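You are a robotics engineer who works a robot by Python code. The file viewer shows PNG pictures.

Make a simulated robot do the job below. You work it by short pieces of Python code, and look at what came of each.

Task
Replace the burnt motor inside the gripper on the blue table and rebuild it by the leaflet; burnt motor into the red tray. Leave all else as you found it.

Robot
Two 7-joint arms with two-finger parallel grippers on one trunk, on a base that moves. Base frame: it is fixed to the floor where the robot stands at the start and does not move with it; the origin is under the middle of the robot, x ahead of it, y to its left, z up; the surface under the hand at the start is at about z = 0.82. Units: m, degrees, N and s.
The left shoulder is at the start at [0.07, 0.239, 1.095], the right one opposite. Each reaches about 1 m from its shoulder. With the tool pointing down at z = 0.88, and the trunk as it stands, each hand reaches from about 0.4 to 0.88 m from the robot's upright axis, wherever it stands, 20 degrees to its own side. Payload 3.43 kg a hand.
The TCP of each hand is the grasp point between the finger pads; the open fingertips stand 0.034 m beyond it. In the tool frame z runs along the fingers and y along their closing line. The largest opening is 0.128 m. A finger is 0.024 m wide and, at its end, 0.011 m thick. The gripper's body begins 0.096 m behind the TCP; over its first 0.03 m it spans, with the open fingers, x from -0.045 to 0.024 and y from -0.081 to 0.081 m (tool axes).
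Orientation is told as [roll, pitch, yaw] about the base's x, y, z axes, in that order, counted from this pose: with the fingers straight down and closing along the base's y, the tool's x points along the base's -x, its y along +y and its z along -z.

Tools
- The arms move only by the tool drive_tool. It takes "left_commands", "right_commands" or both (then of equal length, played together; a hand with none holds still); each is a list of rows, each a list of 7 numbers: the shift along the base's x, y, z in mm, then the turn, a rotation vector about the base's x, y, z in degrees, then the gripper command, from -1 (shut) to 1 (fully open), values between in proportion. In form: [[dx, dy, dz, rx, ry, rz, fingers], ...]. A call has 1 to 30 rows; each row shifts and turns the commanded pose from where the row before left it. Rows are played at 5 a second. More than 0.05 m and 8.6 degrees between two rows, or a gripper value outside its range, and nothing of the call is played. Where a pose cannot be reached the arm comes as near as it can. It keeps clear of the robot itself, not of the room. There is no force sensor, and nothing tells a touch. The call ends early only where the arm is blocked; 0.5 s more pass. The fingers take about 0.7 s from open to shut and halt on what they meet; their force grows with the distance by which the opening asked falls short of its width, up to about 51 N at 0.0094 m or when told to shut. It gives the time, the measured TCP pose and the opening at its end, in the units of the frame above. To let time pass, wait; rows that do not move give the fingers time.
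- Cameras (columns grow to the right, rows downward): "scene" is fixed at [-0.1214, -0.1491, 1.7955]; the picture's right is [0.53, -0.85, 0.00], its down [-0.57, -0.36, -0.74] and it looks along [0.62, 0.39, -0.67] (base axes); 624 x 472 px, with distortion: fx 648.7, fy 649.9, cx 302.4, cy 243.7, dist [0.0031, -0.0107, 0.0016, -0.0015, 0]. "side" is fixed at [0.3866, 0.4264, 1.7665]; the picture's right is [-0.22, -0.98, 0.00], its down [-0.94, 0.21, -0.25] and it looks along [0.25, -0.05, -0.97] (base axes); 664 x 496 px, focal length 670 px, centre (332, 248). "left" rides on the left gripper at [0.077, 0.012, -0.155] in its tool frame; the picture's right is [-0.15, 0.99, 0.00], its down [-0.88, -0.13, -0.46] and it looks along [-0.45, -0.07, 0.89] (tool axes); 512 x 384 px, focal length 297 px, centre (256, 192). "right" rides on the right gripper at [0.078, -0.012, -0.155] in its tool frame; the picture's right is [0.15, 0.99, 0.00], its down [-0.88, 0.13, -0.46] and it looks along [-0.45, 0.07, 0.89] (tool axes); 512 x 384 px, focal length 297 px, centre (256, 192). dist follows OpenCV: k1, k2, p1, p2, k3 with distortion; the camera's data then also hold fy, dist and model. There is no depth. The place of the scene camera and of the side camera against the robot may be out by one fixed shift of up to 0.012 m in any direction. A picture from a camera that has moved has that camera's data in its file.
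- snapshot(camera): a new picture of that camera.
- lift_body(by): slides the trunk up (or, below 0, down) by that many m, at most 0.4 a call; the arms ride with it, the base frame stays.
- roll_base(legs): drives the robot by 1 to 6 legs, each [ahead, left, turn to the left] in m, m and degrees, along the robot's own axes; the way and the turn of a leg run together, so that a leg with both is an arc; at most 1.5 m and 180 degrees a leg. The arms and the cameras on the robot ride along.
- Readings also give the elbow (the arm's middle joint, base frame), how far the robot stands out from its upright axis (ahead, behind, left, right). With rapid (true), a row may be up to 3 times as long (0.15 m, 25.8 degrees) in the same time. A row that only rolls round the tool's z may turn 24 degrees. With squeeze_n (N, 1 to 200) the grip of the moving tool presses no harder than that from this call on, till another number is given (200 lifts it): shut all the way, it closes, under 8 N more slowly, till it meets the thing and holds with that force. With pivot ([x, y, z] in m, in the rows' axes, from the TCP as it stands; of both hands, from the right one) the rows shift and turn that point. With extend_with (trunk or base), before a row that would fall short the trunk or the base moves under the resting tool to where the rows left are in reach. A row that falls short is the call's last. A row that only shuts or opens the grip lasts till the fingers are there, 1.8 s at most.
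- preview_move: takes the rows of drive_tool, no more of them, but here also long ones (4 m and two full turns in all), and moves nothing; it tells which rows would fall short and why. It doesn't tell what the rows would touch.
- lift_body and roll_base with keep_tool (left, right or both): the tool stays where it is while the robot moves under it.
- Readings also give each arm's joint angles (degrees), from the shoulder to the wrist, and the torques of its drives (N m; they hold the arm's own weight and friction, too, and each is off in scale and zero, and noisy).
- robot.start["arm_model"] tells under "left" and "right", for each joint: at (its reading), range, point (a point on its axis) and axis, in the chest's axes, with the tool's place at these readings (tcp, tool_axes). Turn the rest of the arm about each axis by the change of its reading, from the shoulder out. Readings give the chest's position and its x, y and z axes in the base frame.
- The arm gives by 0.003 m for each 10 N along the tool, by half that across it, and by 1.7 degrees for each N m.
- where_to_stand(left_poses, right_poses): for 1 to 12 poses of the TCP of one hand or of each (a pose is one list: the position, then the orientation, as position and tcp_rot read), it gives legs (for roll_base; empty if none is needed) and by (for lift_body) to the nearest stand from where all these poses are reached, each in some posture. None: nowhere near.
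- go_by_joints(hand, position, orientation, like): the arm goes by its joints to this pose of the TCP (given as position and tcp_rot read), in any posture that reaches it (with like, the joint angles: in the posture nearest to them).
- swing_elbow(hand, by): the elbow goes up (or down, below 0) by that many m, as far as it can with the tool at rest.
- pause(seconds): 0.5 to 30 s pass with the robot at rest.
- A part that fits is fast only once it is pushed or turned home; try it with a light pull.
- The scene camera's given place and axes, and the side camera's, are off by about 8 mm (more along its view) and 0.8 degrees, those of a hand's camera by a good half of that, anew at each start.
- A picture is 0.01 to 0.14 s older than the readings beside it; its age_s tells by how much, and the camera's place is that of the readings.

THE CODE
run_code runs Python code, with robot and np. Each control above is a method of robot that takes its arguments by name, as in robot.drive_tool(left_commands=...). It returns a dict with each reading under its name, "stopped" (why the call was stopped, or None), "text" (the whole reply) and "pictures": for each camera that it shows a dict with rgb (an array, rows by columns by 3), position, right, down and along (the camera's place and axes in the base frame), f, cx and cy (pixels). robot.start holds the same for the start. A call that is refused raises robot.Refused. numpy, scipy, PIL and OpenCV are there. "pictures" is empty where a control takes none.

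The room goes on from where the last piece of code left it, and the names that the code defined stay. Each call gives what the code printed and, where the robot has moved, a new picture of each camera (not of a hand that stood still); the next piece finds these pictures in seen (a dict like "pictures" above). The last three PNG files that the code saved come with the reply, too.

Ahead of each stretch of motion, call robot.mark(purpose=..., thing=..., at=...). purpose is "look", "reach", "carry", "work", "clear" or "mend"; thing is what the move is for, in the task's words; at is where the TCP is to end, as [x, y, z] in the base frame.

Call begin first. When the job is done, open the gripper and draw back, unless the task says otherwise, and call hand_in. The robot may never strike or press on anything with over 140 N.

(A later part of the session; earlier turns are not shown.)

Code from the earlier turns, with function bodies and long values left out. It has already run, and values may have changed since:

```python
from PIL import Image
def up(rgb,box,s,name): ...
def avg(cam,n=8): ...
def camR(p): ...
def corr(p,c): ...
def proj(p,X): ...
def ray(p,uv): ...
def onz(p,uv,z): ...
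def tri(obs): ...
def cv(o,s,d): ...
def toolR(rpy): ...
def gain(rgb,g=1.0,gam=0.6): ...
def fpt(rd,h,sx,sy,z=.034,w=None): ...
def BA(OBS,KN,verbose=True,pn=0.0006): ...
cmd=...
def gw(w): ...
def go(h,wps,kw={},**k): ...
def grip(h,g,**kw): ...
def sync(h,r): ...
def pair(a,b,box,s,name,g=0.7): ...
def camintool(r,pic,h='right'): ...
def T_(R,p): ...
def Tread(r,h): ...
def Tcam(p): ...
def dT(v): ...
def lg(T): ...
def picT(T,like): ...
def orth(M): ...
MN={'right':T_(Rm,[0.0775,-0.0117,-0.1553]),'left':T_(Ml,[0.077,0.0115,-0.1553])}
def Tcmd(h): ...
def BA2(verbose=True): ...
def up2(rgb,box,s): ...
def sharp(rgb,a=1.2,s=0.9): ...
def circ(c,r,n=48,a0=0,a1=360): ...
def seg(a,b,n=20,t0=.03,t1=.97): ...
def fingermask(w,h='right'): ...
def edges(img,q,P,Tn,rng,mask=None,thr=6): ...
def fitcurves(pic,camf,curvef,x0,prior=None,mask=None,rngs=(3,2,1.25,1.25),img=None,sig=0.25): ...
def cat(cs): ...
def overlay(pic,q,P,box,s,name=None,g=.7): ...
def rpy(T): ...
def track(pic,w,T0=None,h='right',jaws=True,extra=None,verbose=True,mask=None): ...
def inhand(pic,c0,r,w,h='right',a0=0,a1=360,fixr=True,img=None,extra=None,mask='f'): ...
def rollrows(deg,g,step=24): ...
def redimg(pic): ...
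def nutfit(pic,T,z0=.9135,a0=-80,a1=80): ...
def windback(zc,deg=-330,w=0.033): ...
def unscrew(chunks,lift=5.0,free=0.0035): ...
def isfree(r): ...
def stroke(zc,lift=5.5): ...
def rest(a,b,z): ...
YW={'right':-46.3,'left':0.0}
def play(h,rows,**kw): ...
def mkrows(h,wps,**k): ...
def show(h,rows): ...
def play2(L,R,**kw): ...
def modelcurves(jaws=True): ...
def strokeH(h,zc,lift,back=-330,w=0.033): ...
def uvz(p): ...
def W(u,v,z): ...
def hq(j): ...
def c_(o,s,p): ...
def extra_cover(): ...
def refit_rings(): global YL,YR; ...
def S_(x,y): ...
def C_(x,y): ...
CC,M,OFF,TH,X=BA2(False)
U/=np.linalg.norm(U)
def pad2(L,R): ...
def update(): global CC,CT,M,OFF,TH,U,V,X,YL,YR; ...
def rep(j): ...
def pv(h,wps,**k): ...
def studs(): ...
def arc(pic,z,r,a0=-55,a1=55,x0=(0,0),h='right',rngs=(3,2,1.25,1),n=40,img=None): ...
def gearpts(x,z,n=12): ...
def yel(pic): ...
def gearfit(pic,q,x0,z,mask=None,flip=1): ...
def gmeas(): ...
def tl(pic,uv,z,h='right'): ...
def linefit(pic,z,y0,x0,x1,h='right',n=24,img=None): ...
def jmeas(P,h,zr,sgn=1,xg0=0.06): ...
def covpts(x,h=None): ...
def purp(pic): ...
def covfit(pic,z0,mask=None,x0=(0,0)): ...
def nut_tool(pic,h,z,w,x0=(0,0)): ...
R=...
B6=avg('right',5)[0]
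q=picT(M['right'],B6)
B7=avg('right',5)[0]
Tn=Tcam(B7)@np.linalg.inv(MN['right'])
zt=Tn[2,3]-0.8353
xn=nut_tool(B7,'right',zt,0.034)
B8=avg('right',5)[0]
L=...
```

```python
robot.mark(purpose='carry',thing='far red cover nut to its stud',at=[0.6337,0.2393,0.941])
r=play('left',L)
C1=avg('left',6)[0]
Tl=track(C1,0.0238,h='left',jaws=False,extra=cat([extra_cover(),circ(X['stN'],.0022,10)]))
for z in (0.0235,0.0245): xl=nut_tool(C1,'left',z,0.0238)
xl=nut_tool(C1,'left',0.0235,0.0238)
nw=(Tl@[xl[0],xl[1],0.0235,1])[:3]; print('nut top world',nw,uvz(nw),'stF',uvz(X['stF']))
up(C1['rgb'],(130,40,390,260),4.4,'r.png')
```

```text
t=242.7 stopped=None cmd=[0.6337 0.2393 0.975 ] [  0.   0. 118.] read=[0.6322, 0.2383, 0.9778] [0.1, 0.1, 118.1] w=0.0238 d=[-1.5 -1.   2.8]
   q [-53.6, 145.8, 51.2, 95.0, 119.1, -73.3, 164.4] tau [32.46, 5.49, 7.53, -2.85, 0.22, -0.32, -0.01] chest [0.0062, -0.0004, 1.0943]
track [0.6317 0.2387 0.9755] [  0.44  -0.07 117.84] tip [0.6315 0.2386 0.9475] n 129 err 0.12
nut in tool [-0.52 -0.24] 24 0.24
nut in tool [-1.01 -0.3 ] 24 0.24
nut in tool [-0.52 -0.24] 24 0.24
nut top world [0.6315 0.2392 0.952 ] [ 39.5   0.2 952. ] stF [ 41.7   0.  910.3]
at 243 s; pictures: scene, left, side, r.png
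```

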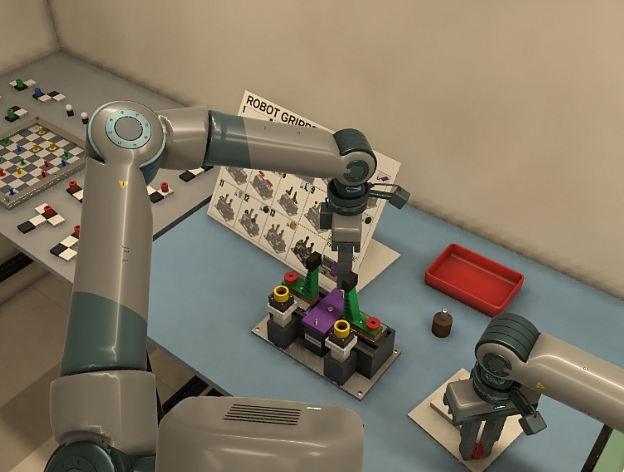

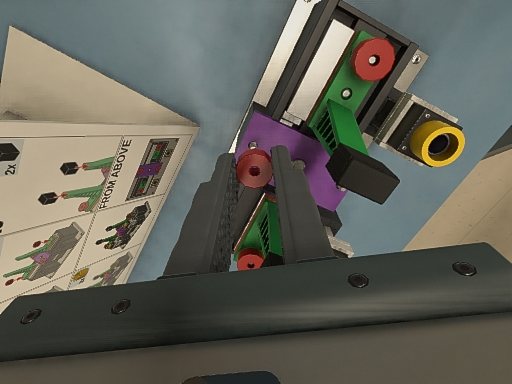

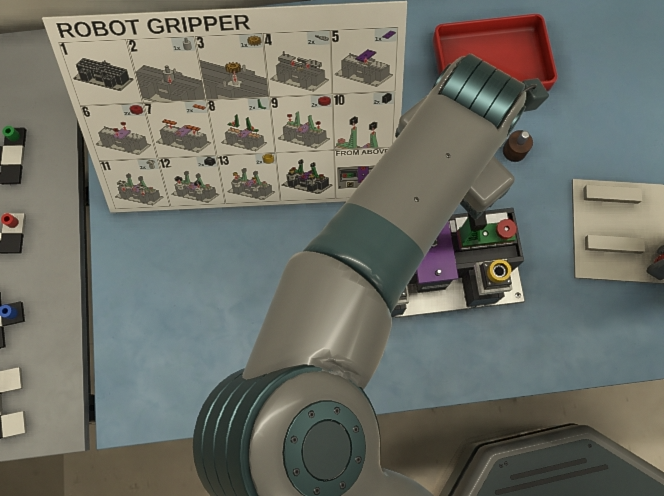

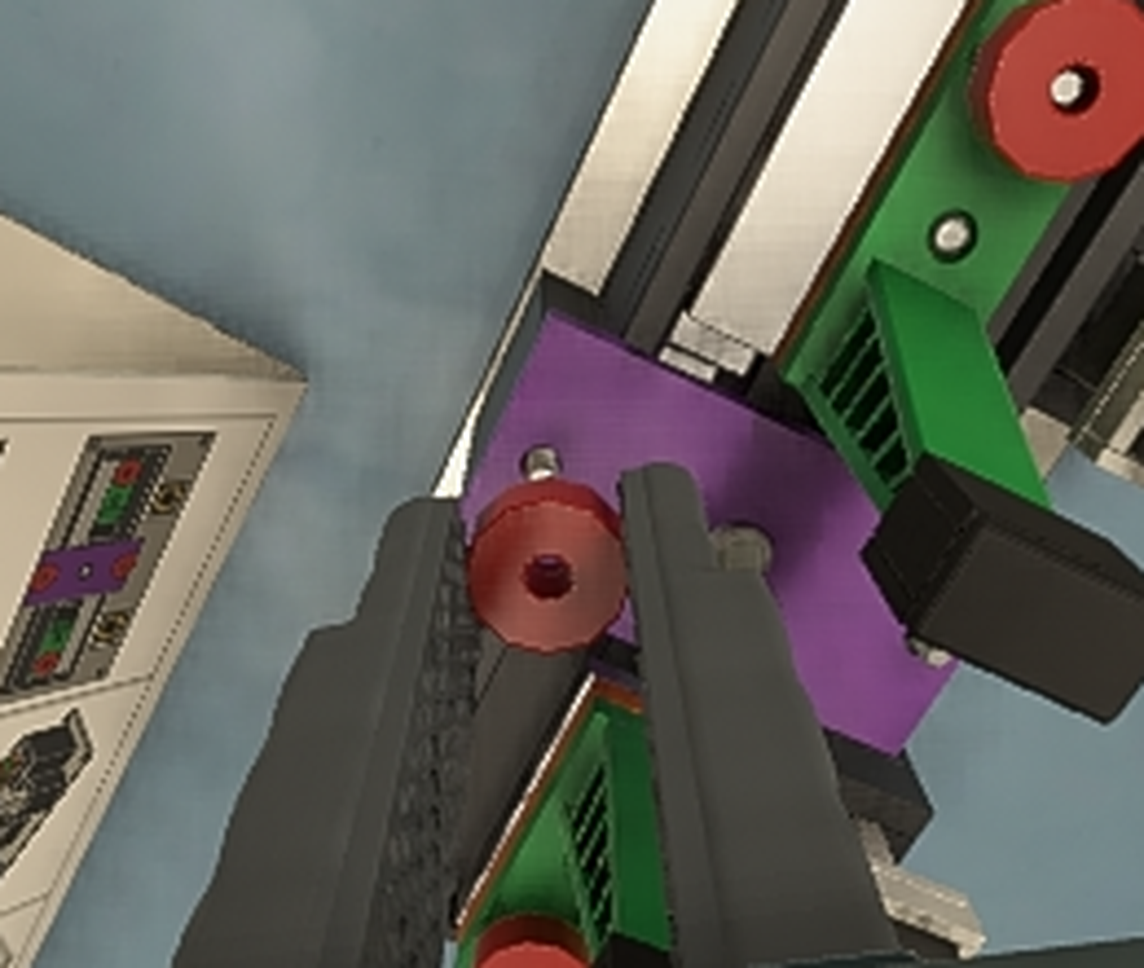

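```python
q=picT(Tl@M['left'],C1); print('stud px',proj(q,np.array([X['stF']])),'seen',(130+541/4.4,40+464/4.4))
p=cmd['left']['p']+U*0.0017; p[2]=0.9485
r=go('left',[((p[0],p[1],0.96),119),(p,119)],n=4)
C2=avg('left',6)[0]
Tl=track(C2,0.0238,h='left',jaws=False,extra=cat([extra_cover(),circ(X['stN'],.0022,10)]))
xl=nut_tool(C2,'left',0.0235,0.0238)
nw=(Tl@[xl[0],xl[1],0.0235,1])[:3]; print('nut top world',nw,uvz(nw),'stF',uvz(X['stF']))
up(C2['rgb'],(190,100,330,220),8,'r.png')
```

```text
stud px [[252.0535 149.7665]] seen (252.95454545454544, 145.45454545454544)
t=243.9 stopped=None cmd=[0.6354 0.2391 0.9485] [  0.   0. 119.] read=[0.6358, 0.2401, 0.9507] [-0.1, -0.2, 118.9] w=0.0238 d=[0.4 1.  2.2]
   q [-55.4, 146.2, 49.8, 95.5, 117.6, -70.4, 166.0] tau [32.99, 6.12, 7.5, -2.4, 0.11, -0.16, 0.0] chest [0.0063, -0.0005, 1.0943]
track [0.6351 0.2383 0.95  ] [ -0.28   0.07 118.6 ] tip [0.6352 0.2383 0.922 ] n 128 err 0.24
nut in tool [-0.24 -0.26] 25 0.14
nut top world [0.6353 0.2386 0.9265] [ 43.4  -0.1 926.5] stF [ 41.7   0.  910.3]
at 244 s; pictures: scene, left, side, r.png
```

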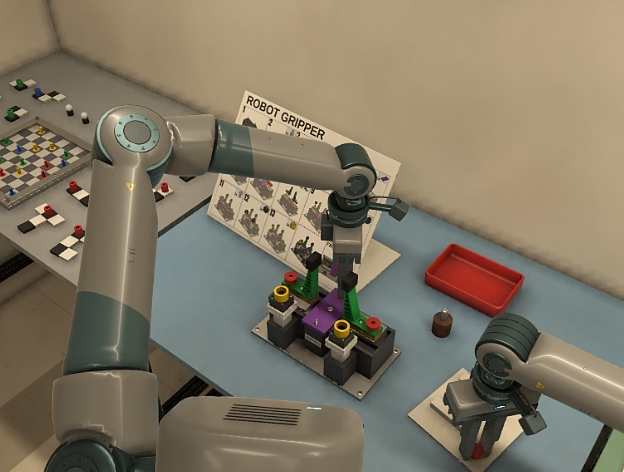

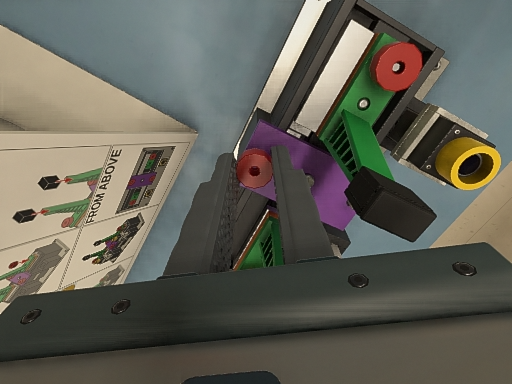

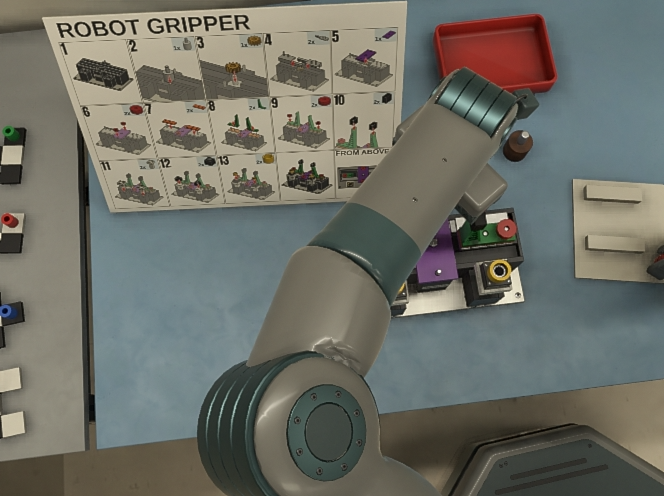

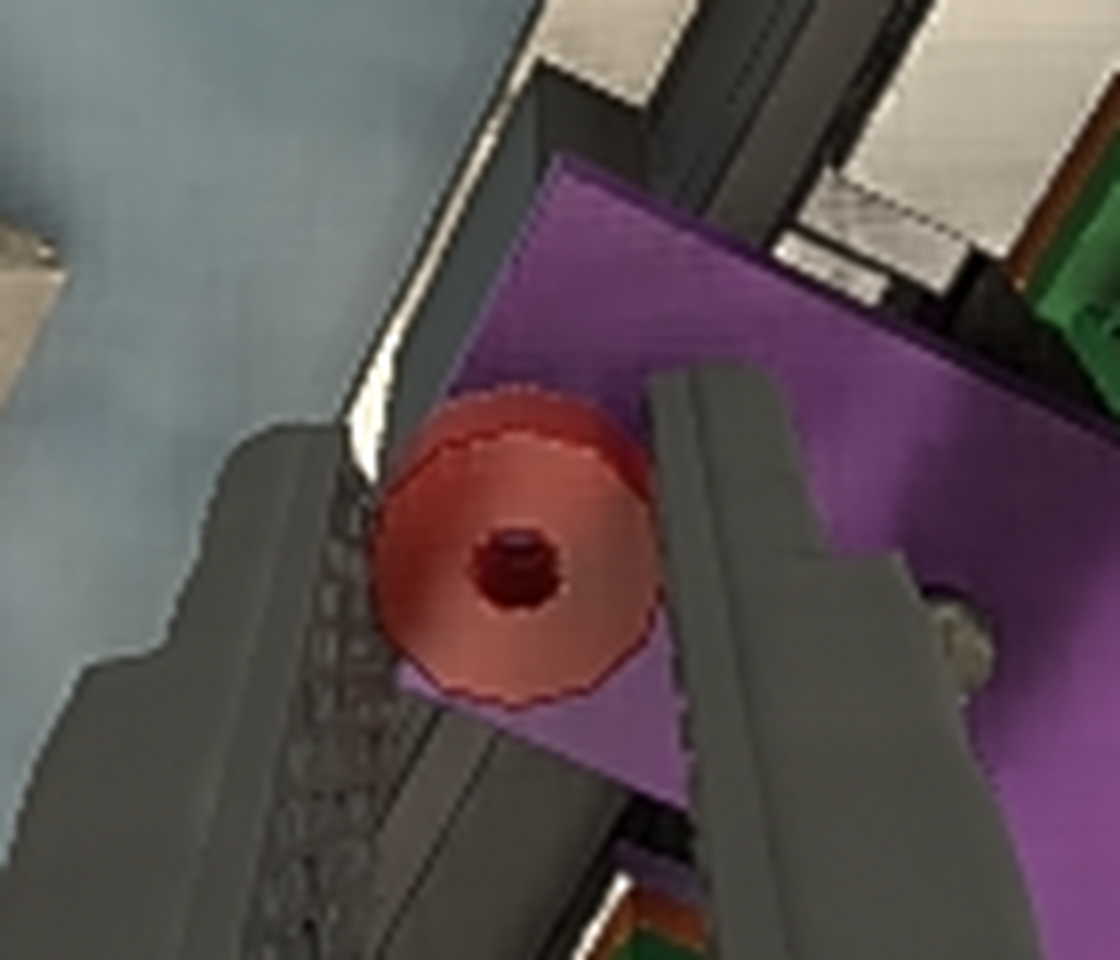

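```python
r=play('left',[[-0.8,0.1,-0.8,0,0,0,-1],[-0.7,0.1,-0.9,0,0,0,-1],[0,0,-0.9,0,0,0,-1]])
def lchk(w=0.0238,z=0.0235,name='r.png'):
    C=avg('left',6)[0]
    Tl=track(C,w,h='left',jaws=False,extra=cat([extra_cover(),circ(X['stN'],.0022,10)]))
    xl=nut_tool(C,'left',z,w)
    nw=(Tl@[xl[0],xl[1],z,1])[:3]; print('nut top world',nw,uvz(nw),'stF',uvz(X['stF']))
    up(C['rgb'],(190,100,330,220),7,name); return C,Tl,xl
C3,Tl,xl=lchk()
```

```text
t=244.8 stopped=None cmd=[0.6339 0.2393 0.9459] [  0.   0. 119.] read=[0.6345, 0.2391, 0.9484] [-0.1, -0.1, 118.9] w=0.0238 d=[ 0.6 -0.2  2.5]
   q [-55.5, 146.1, 49.6, 95.9, 117.4, -70.1, 166.1] tau [32.86, 5.14, 7.51, -2.96, 0.13, -0.14, -0.13] chest [0.0062, -0.0005, 1.0943]
track [0.6342 0.2385 0.9465] [  0.29  -0.56 118.58] tip [0.634  0.2386 0.9185] n 119 err 0.13
nut in tool [-0.26 -0.3 ] 25 0.14
nut top world [0.6341 0.239  0.923 ] [ 42.2   0.2 923. ] stF [ 41.7   0.  910.3]
at 245 s; pictures: scene, side, r.png
```

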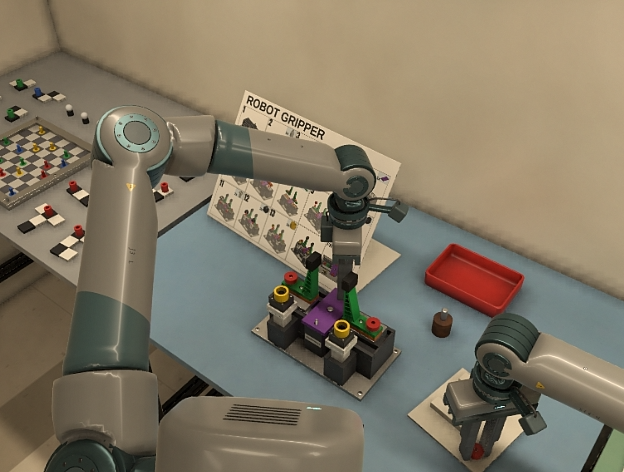

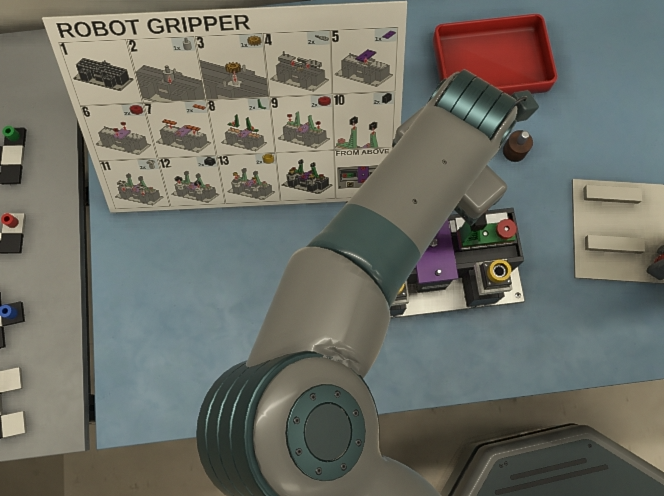

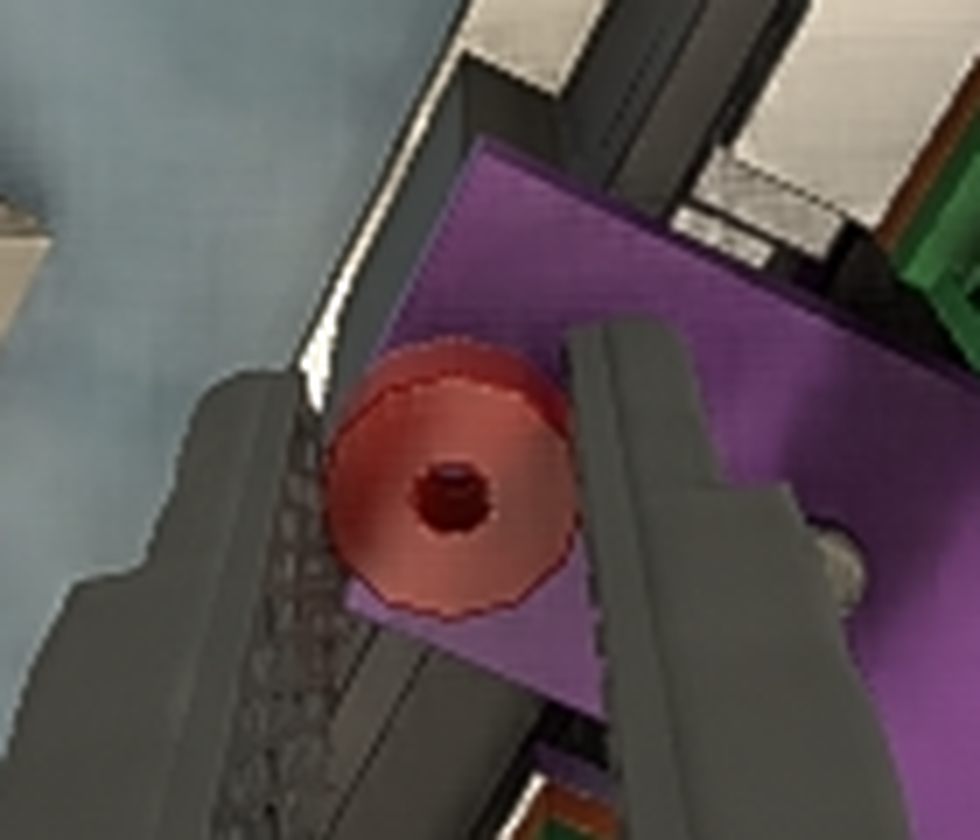

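```python
r=play('left',[[-0.1,0,-1.5,0,0,0,-1]]*3+[[0,0,-1.5,0,0,0,-1]]*2)
C4,Tl,xl=lchk()
```

```text
t=246.1 stopped=None cmd=[0.6336 0.2393 0.9384] [  0.   0. 119.] read=[0.6335, 0.2392, 0.9407] [0.0, -0.2, 118.9] w=0.0237 d=[-0.1 -0.1  2.3]
   q [-55.9, 146.2, 49.3, 96.0, 117.2, -69.5, 166.3] tau [30.51, 6.09, 6.98, -2.22, -0.05, 0.44, 0.01] chest [0.0058, -0.0005, 1.0944]
track [0.6333 0.2382 0.9405] [  0.17  -0.5  118.55] tip [0.6331 0.2383 0.9125] n 111 err 0.23
nut in tool [-0.18 -0.17] 25 0.11
nut top world [0.6332 0.2385 0.917 ] [ 41.2  -0.4 917. ] stF [ 41.7   0.  910.3]
at 246 s; pictures: scene, left, side, r.png
```

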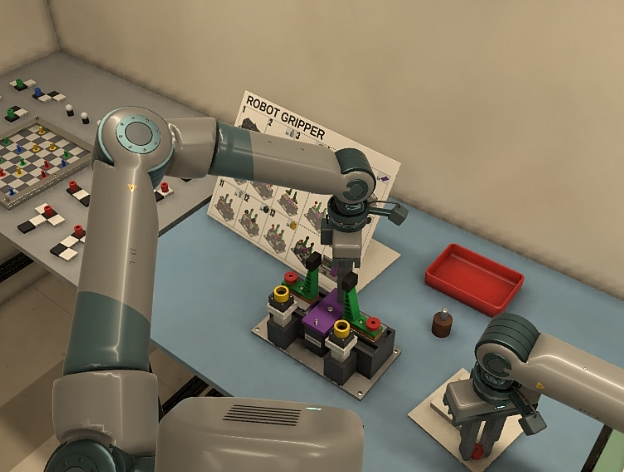

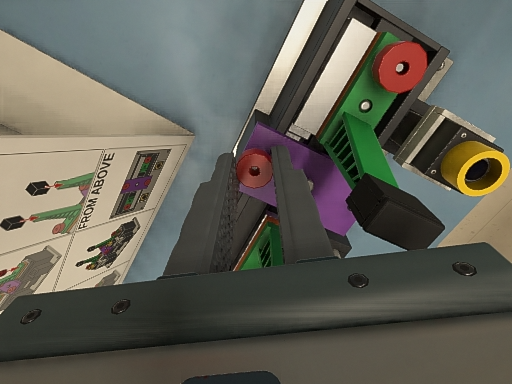

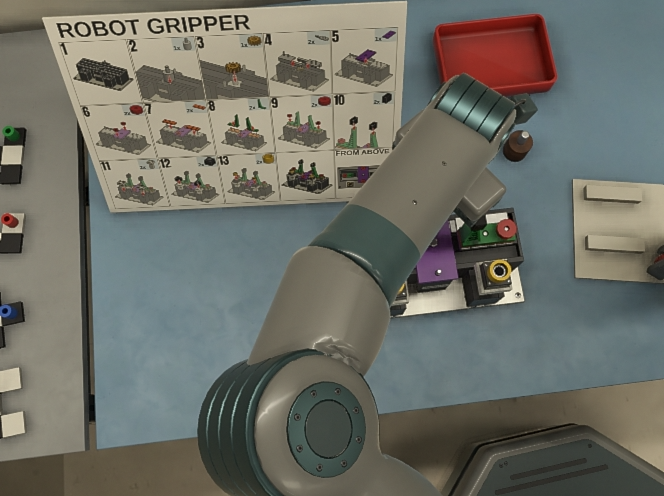

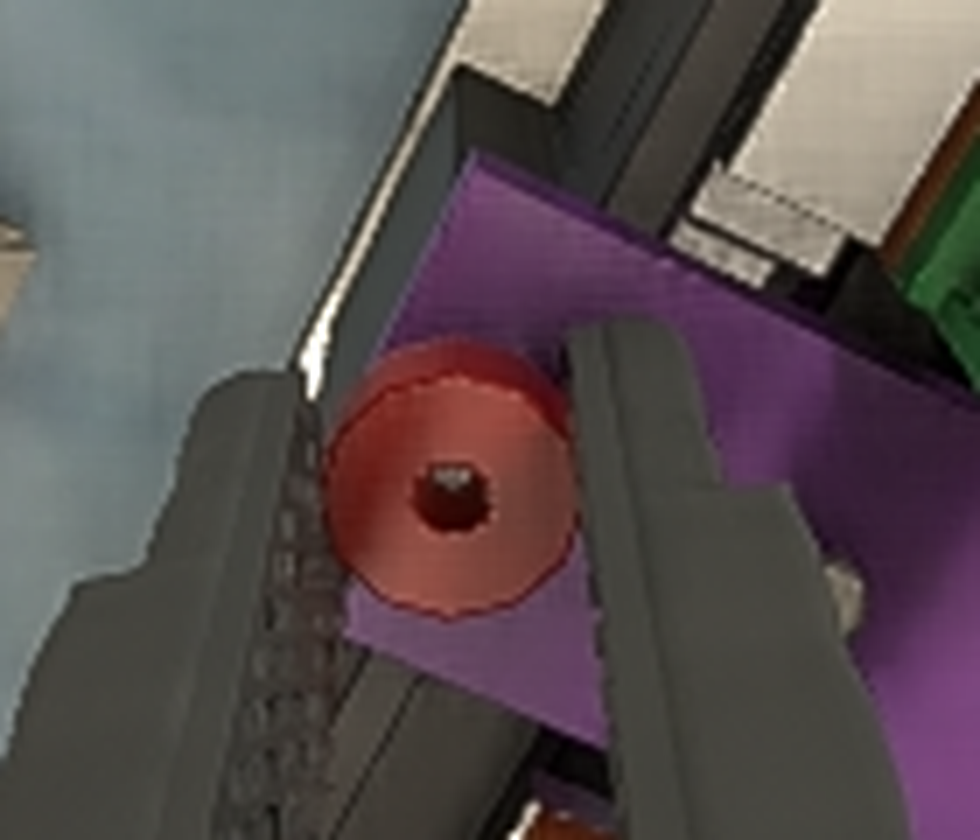

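```python
robot.mark(purpose='work',thing='screw far red cover nut on',at=[0.6337,0.2393,0.9366])
rows=[[0.1,0,-1.0,0,0,0,-1]]+rollrows(-329,-1)
print(robot.preview_move(left_commands=rows)['text'])
r=play('left',rows)
C5,Tl,xl=lchk()
```

```text
every row is in reach
t=249.8 stopped=None cmd=[0.6337 0.2393 0.9374] [  0.   0. 150.] read=[0.6327, 0.2389, 0.9411] [0.1, -0.2, 150.3] w=0.0237 d=[-1.  -0.4  3.7]
   q [-66.2, 141.1, 66.3, 95.9, 107.6, -80.4, -157.7] tau [30.68, 4.71, 8.01, -1.47, 0.17, 0.31, -0.18] chest [0.0053, 0.0006, 1.0945]
track [0.6358 0.2381 0.9393] [  0.17  -0.23 150.36] tip [0.6357 0.2381 0.9113] n 35 err 0.18
nut in tool [-0.04 -0.04] 25 0.11
nut top world [0.6357 0.2382 0.9158] [ 43.8  -0.5 915.8] stF [ 41.7   0.  910.3]
at 250 s; pictures: scene, left, side, r.png
```

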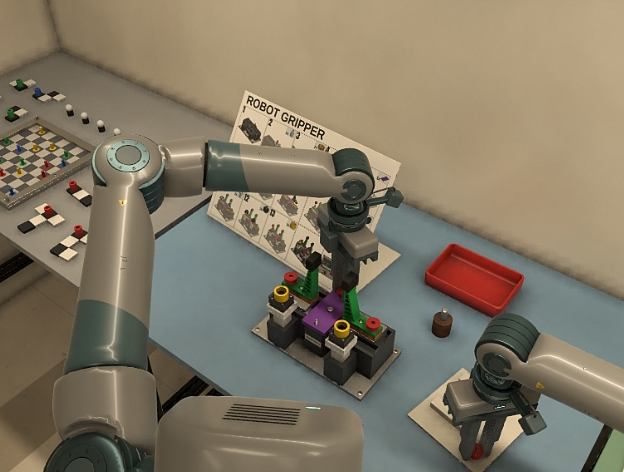

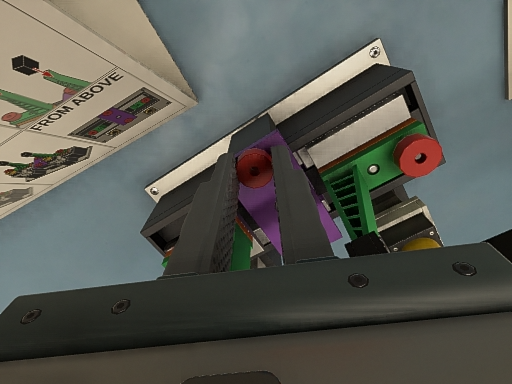

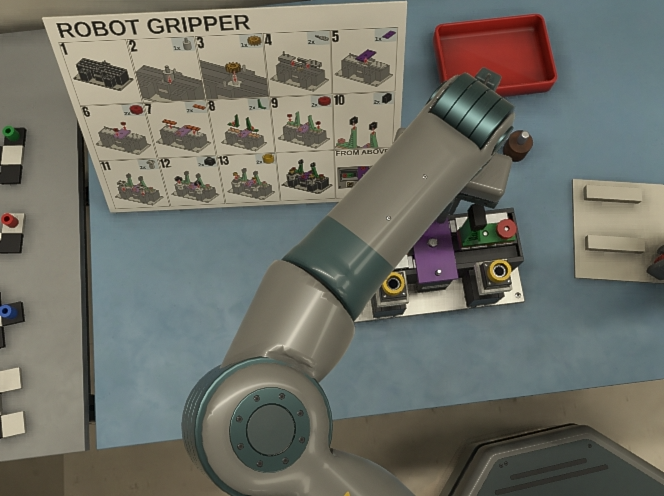

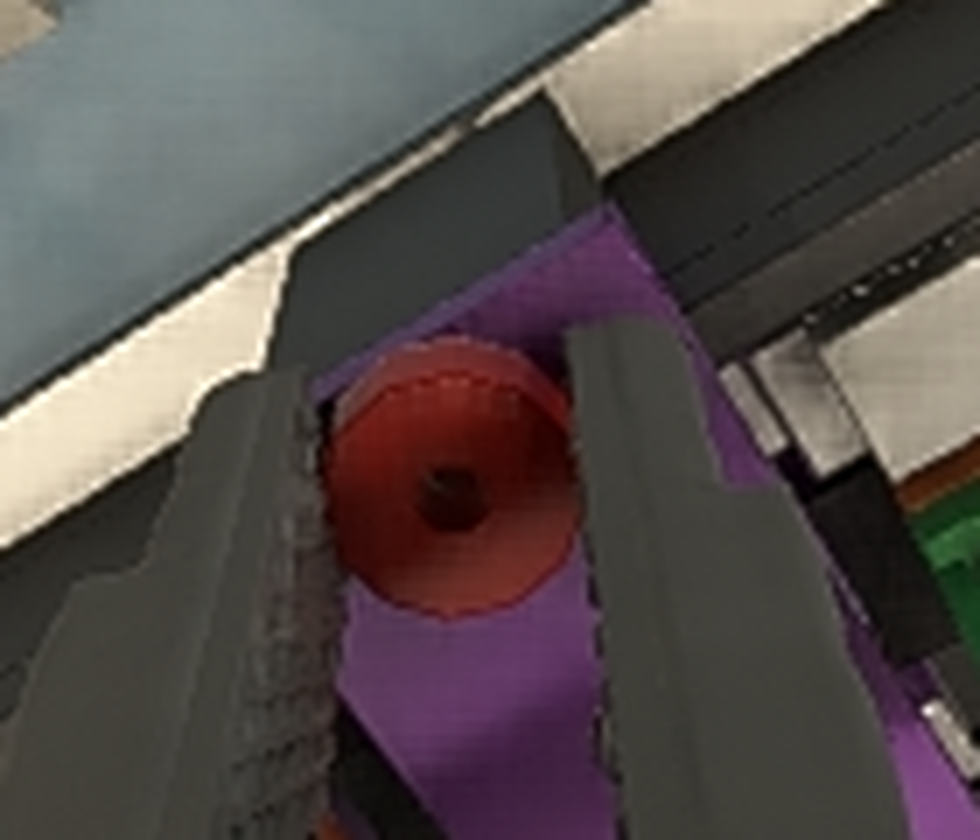

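```python
def regrip(h,zc,back,w=0.033):
    g=gw(w); dz=(zc-cmd[h]['p'][2])*1000
    rows=[[0,0,dz,0,0,0,g],[0,0,0,0,0,0,g]]+rollrows(back,g)+[[0,0,0,0,0,0,-1]]
    t=robot.preview_move(**{h+'_commands':rows})['text']
    if 'every row' not in t: print(t); raise RuntimeError('reach')
    r=play(h,rows)
    if r['stopped']: raise RuntimeError('stopped')
    return r
def turn(h,deg,dz=0,step=24):
    rows=([[0,0,dz,0,0,0,-1]] if dz else [])+rollrows(deg,-1,step)
    t=robot.preview_move(**{h+'_commands':rows})['text']
    if 'every row' not in t: print(t); raise RuntimeError('reach')
    r=play(h,rows)
    if r['stopped']: raise RuntimeError('stopped')
    return r
def nutH(C,T,h,st,z0):
    q=picT(T@M[h],C); yaw=rpy(T)[2]
    f=lambda x: circ([st[0],st[1],x[0]],.0123,40,-70+yaw,70+yaw)
    x,n,e=fitcurves(C,lambda x:q,f,[z0],None,None,rngs=(2.5,1.5,1),img=redimg(C)); print('nut top z',np.round(x*1000,2),n,round(e,2)); return x[0]
r=regrip('left',0.9386,329)
C6,Tl,xl=lchk()
nutH(C6,Tl,'left',X['stF'],0.916)
T4=track(C4,0.0238,h='left',jaws=False,extra=cat([extra_cover(),circ(X['stN'],.0022,10)])); nutH(C4,T4,'left',X['stF'],0.917)
```

```text
t=254.2 stopped=None cmd=[0.6337 0.2393 0.9386] [  0.   0. 119.] read=[0.6346, 0.2384, 0.9397] [0.1, -0.1, 119.0] w=0.0226 d=[ 0.9 -0.9  1.1]
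   q [-55.8, 146.5, 48.6, 95.9, 117.7, -68.9, 166.1] tau [34.34, 5.5, 7.39, -2.52, -0.18, 0.16, 0.02] chest [0.0046, -0.0002, 1.0956]
track [0.6328 0.238  0.9379] [  0.34  -0.39 118.82] tip [0.6325 0.2381 0.9099] n 112 err 0.22
nut in tool [-1.35 -0.26] 25 0.09
nut top world [0.6321 0.2394 0.9144] [ 40.1   0.4 914.4] stF [ 41.7   0.  910.3]
nut top z [916.8] 22 0.74
track [0.6333 0.2382 0.9405] [  0.17  -0.5  118.55] tip [0.6331 0.2383 0.9125] n 111 err 0.23
nut top z [916.82] 38 0.36
at 254 s; pictures: scene, left, side, r.png
```

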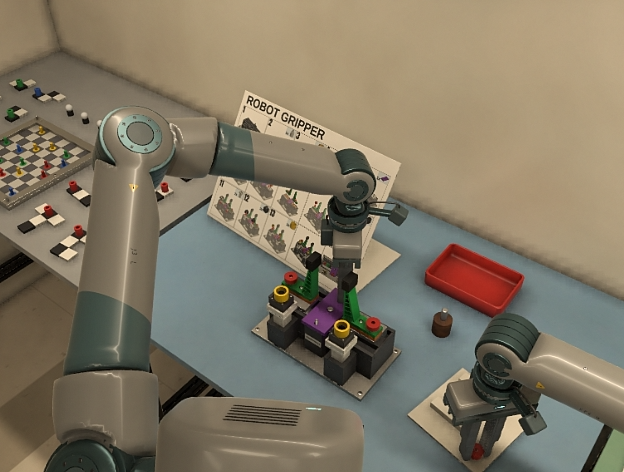

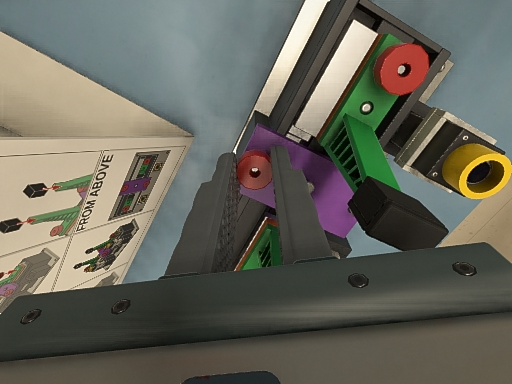

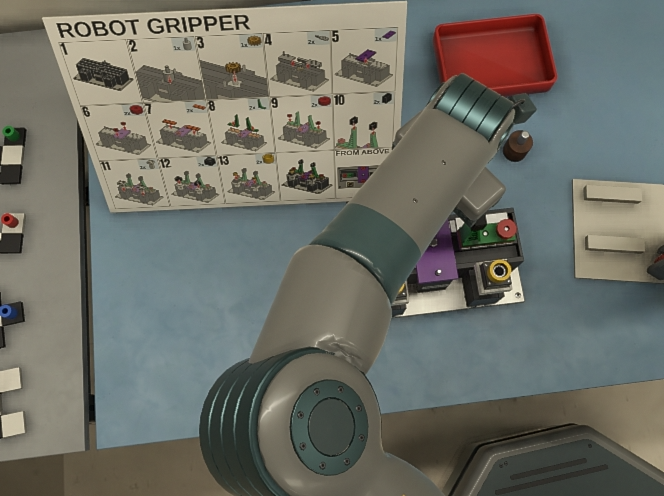

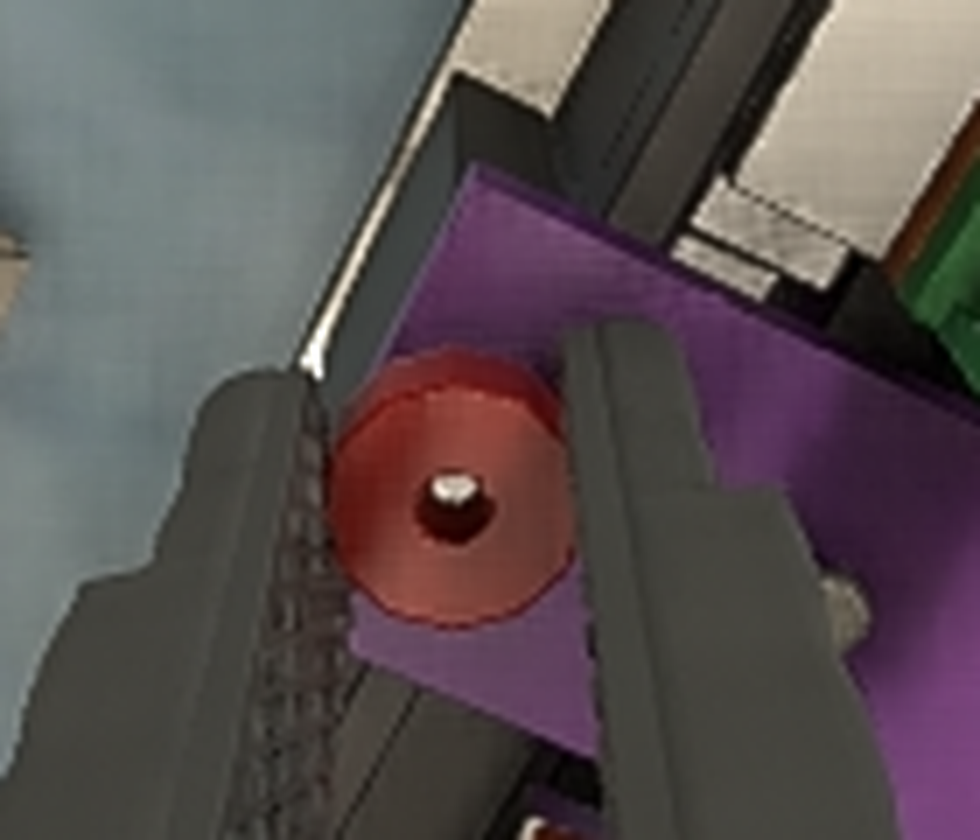

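```python
LC=[C4,C6]
for i in range(2):
    r=turn('left',-329,-1.3)
    r=regrip('left',0.9386,329)
    C,Tl,xl=lchk(); LC.append(C)
def strip(Cs,box,s,name):
    ims=[Image.fromarray(gain(c['rgb'],1,0.8)).crop(box) for c in Cs]
    ims=[i.resize((int(i.width*s),int(i.height*s)),Image.LANCZOS) for i in ims]
    o=Image.new('RGB',(ims[0].width*len(ims),ims[0].height))
    for k,i in enumerate(ims): o.paste(i,(k*i.width,0))
    o.save(name)
strip(LC,(228,140,282,200),7,'r.png')
```

```text
t=257.8 stopped=None cmd=[0.6337 0.2393 0.9373] [  0.   0. 150.] read=[0.6345, 0.2386, 0.9399] [0.1, -0.2, 149.9] w=0.0225 d=[ 0.8 -0.7  2.6]
   q [-66.3, 141.1, 66.1, 96.0, 107.5, -80.0, -158.0] tau [31.6, 4.59, 8.26, -1.61, -0.06, -0.02, -0.09] chest [0.0046, -0.0006, 1.096]
t=261.8 stopped=None cmd=[0.6337 0.2393 0.9386] [  0.   0. 119.] read=[0.6337, 0.2391, 0.9411] [0.0, -0.3, 119.2] w=0.024 d=[ 0.  -0.2  2.5]
   q [-55.7, 146.5, 48.6, 96.0, 117.6, -69.0, 166.3] tau [33.4, 5.63, 7.45, -2.93, -0.23, 0.02, -0.16] chest [0.0054, -0.0017, 1.0946]
track [0.6337 0.2377 0.9391] [  0.18  -0.6  118.66] tip [0.6335 0.238  0.9111] n 108 err 0.23
nut in tool [-0.48 -0.2 ] 25 0.16
nut top world [0.6334 0.2384 0.9156] [ 41.5  -0.4 915.6] stF [ 41.7   0.  910.3]
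t=265.6 stopped=None cmd=[0.6337 0.2393 0.9373] [  0.   0. 150.] read=[0.6343, 0.2391, 0.9395] [-0.1, -0.3, 149.8] w=0.024 d=[ 0.6 -0.2  2.2]
   q [-66.3, 141.1, 66.3, 96.1, 107.3, -80.3, -158.0] tau [31.18, 4.5, 8.2, -1.89, 0.11, -0.02, -0.13] chest [0.0053, -0.0, 1.0952]
t=269.6 stopped=None cmd=[0.6337 0.2393 0.9386] [  0.   0. 119.] read=[0.6335, 0.2374, 0.9409] [-0.1, -0.4, 119.1] w=0.024 d=[-0.2 -1.9  2.3]
   q [-55.9, 146.5, 49.0, 96.1, 117.1, -69.2, 166.7] tau [32.94, 5.42, 7.68, -2.8, -0.12, -0.01, -0.12] chest [0.0055, -0.0, 1.0948]
track [0.6335 0.2372 0.9396] [ -0.49  -0.1  118.7 ] tip [0.6337 0.2374 0.9116] n 110 err 0.24
nut in tool [-0.52 -0.12] 25 0.12
nut top world [0.6335 0.2379 0.9161] [ 41.7  -1.  916.1] stF [ 41.7   0.  910.3]
at 270 s; pictures: scene, side, r.png
```

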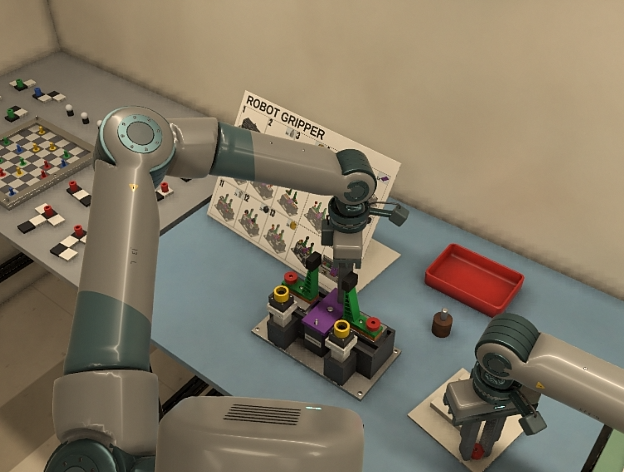

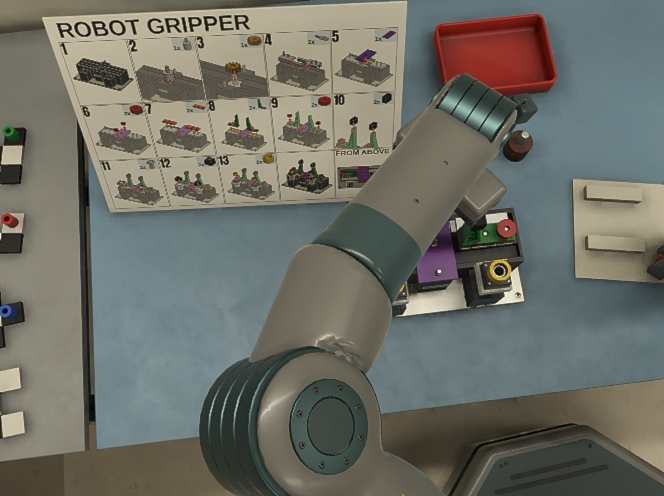

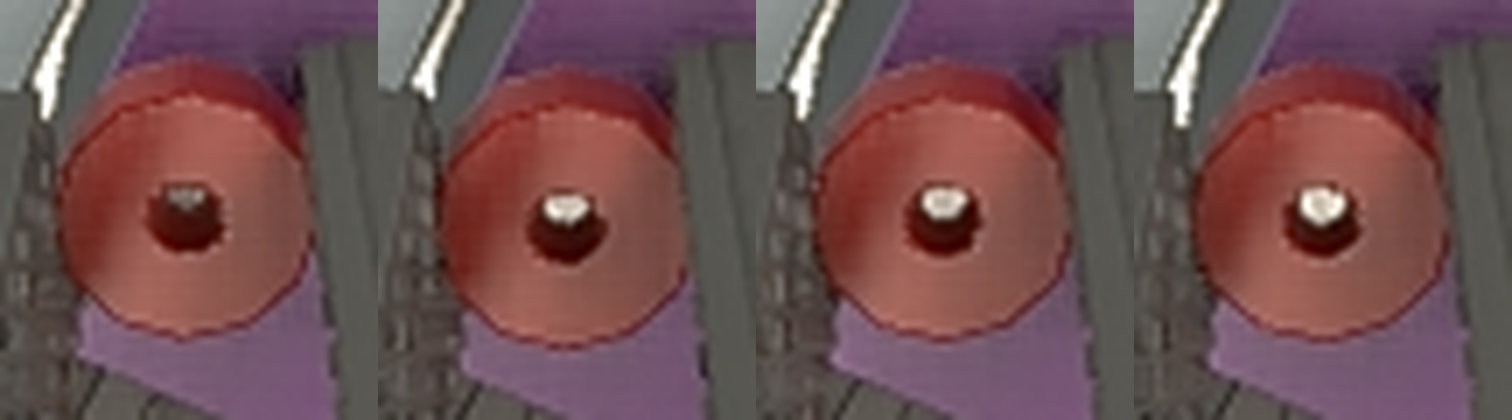

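```python
r=turn('left',-329,-1.3)
r=regrip('left',0.9386,329)
C,Tl,xl=lchk(); LC.append(C)
r=turn('left',-96,-1.0)
Ca=avg('left',4)[0]
strip(LC[-3:]+[Ca],(228,140,282,200),7,'r.png')
```

```text
t=273.3 stopped=None cmd=[0.6337 0.2393 0.9373] [  0.   0. 150.] read=[0.6346, 0.2374, 0.9401] [0.1, -0.2, 150.2] w=0.024 d=[ 0.9 -1.9  2.8]
   q [-66.4, 141.1, 66.4, 96.1, 107.3, -80.3, -157.7] tau [33.5, 4.87, 8.59, -1.91, -0.03, -0.18, -0.15] chest [0.0056, -0.0, 1.0955]
t=277.3 stopped=None cmd=[0.6337 0.2393 0.9386] [  0.   0. 119.] read=[0.6341, 0.2388, 0.9405] [0.2, -0.2, 119.1] w=0.0227 d=[ 0.4 -0.5  1.9]
   q [-56.0, 146.5, 48.8, 95.8, 117.6, -69.0, 166.1] tau [33.4, 5.95, 7.64, -2.66, 0.09, -0.19, -0.19] chest [0.0056, -0.0, 1.0953]
track [0.6337 0.2374 0.9385] [  0.45  -0.5  118.63] tip [0.6334 0.2375 0.9105] n 112 err 0.2
nut in tool [-0.36 -0.16] 25 0.1
nut top world [0.6334 0.2379 0.915 ] [ 41.6  -1.  915. ] stF [ 41.7   0.  910.3]
t=279.0 stopped=None cmd=[0.6337 0.2393 0.9376] [ 0.  0. 23.] read=[0.6329, 0.2395, 0.9412] [0.2, -0.2, 23.2] w=0.0227 d=[-0.8  0.2  3.6]
   q [-62.9, 142.2, 61.2, 96.4, 109.8, -77.0, 74.4] tau [33.39, 4.96, 8.88, -2.53, -0.03, -0.18, -0.12] chest [0.0056, -0.0016, 1.0948]
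at 279 s; pictures: scene, left, side, r.png
```

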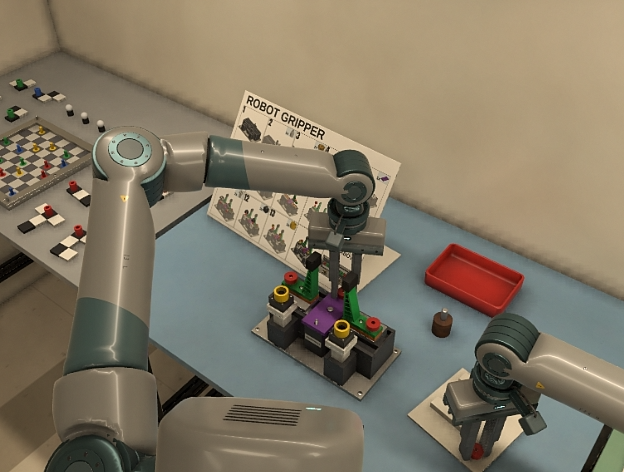

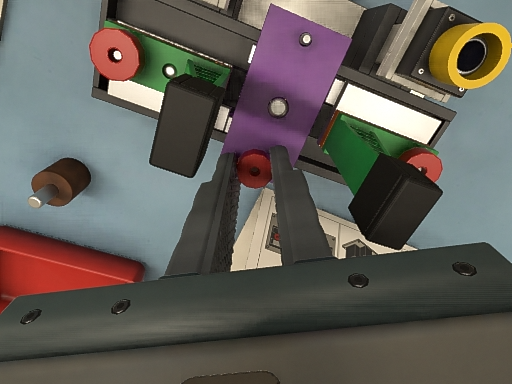

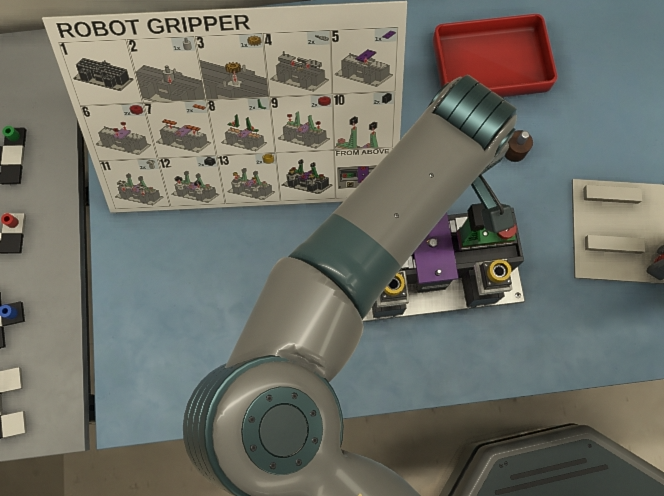

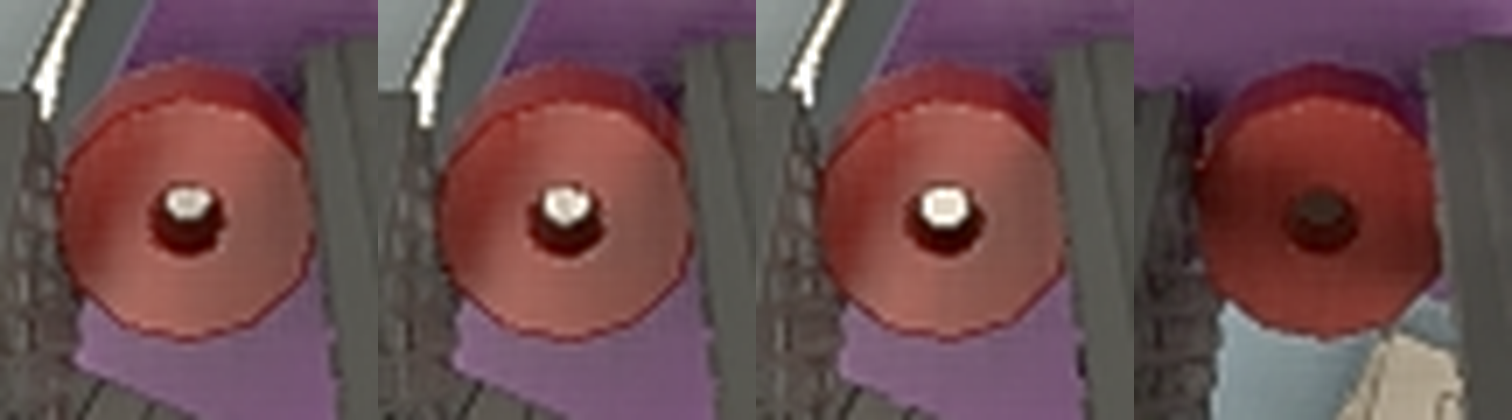

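```python
def feel(h,n,deg=-48):
    out=[]; w0=None
    for i in range(n):
        r=turn(h,deg)
        lag=(r[h+'_tcp_rot'][2]-YW[h]+180)%360-180; t=r[h+'_joint torques'][6]; w=r[h+'_gripper_width']
        print('   -> yaw',round(YW[h],1),'lag',round(lag,2),'tau7',t,'w',w)
        out.append(avg(h,3)[0])
        if lag>0.6 or abs(t)>0.4 or (w0 is not None and abs(w-w0)>0.0005): print('TIGHT?'); break
        w0=w if w0 is None else w0
    return out
Fs=feel('left',4)
strip([Ca]+Fs,(228,140,282,200),5.5,'r.png')
```

```text
t=280.0 stopped=None cmd=[0.6337 0.2393 0.9376] [  0.   0. -25.] read=[0.6329, 0.24, 0.9411] [0.3, -0.1, -24.6] w=0.0227 d=[-0.8  0.7  3.5]
   q [-66.2, 140.9, 66.3, 96.6, 106.9, -80.1, 28.0] tau [34.73, 4.14, 8.93, -1.72, -0.19, 0.19, -0.34] chest [0.0055, -0.0012, 1.0968]
   -> yaw -25.0 lag 0.4 tau7 -0.34 w 0.0227
t=281.0 stopped=None cmd=[0.6337 0.2393 0.9376] [  0.   0. -73.] read=[0.634, 0.239, 0.9393] [0.1, -0.2, -71.8] w=0.0236 d=[ 0.3 -0.3  1.7]
   q [-66.1, 140.9, 66.2, 96.3, 107.4, -80.1, -19.8] tau [33.7, 4.84, 8.79, -1.26, -0.25, -0.09, -0.84] chest [0.0052, 0.0002, 1.0951]
   -> yaw -73.0 lag 1.2 tau7 -0.84 w 0.0236
TIGHT?
at 281 s; pictures: scene, left, side, r.png
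```

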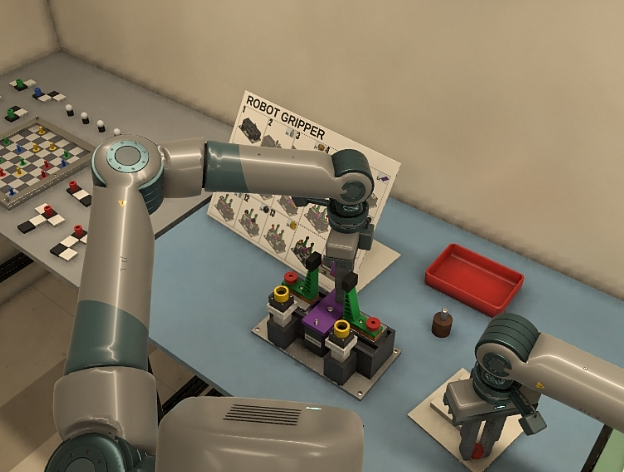

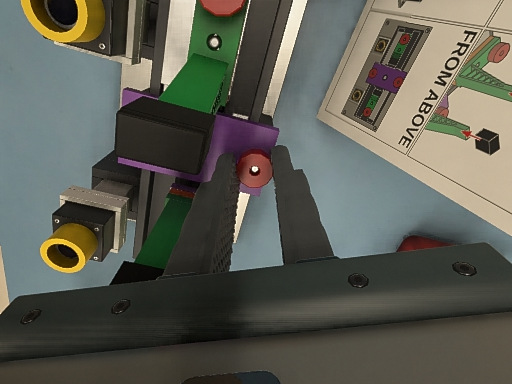

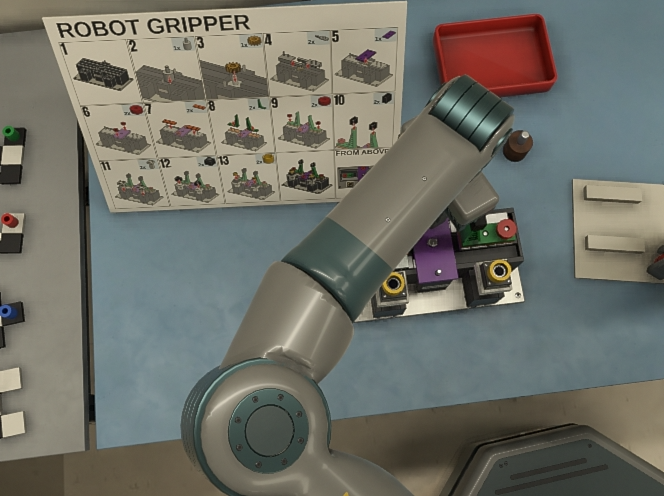

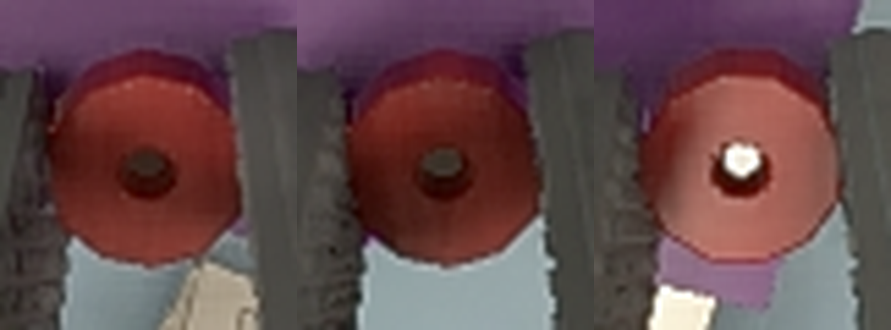

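```python
robot.mark(purpose='work',thing='light pull on far red cover nut',at=[0.6337,0.2393,0.9425])
Cb=Fs[-1]
r=play('left',[[0,0,2.5,0,0,0.5,-1],[0,0,2.5,0,0,0.5,-1]])
Cc=avg('left',4)[0]
for c in (Cb,Cc): track(c,0.0236,h='left',jaws=False,extra=extra_cover())
strip([Cb,Cc],(200,110,310,220),6,'r.png')
print(robot.start['left_position'],robot.start['left_tcp_rot'],robot.start['right_position'],robot.start['right_tcp_rot'])
```

```text
t=281.7 stopped=None cmd=[0.6337 0.2393 0.9426] [  0.   0. -72.] read=[0.634, 0.239, 0.9393] [-0.2, 0.0, -72.1] w=0.0236 d=[ 0.3 -0.3 -3.3]
   q [-63.8, 141.7, 62.4, 96.4, 109.3, -77.6, -20.7] tau [42.09, 4.24, 11.29, -2.89, -0.09, -0.62, -0.2] chest [0.0057, 0.0003, 1.0963]
track [0.6335 0.2399 0.9394] [ -0.14  -0.63 -71.83] tip [0.6335 0.2396 0.9114] n 169 err 0.16
track [0.6335 0.2397 0.9391] [ -0.31  -0.63 -72.05] tip [0.6335 0.2393 0.9111] n 156 err 0.22
[0.4164, 0.4891, 1.0617] [0.1, 0.0, 0.0] [0.6306, 0.028, 0.9977] [-0.2, 0.0, 0.1]
at 282 s; pictures: scene, side, r.png
```

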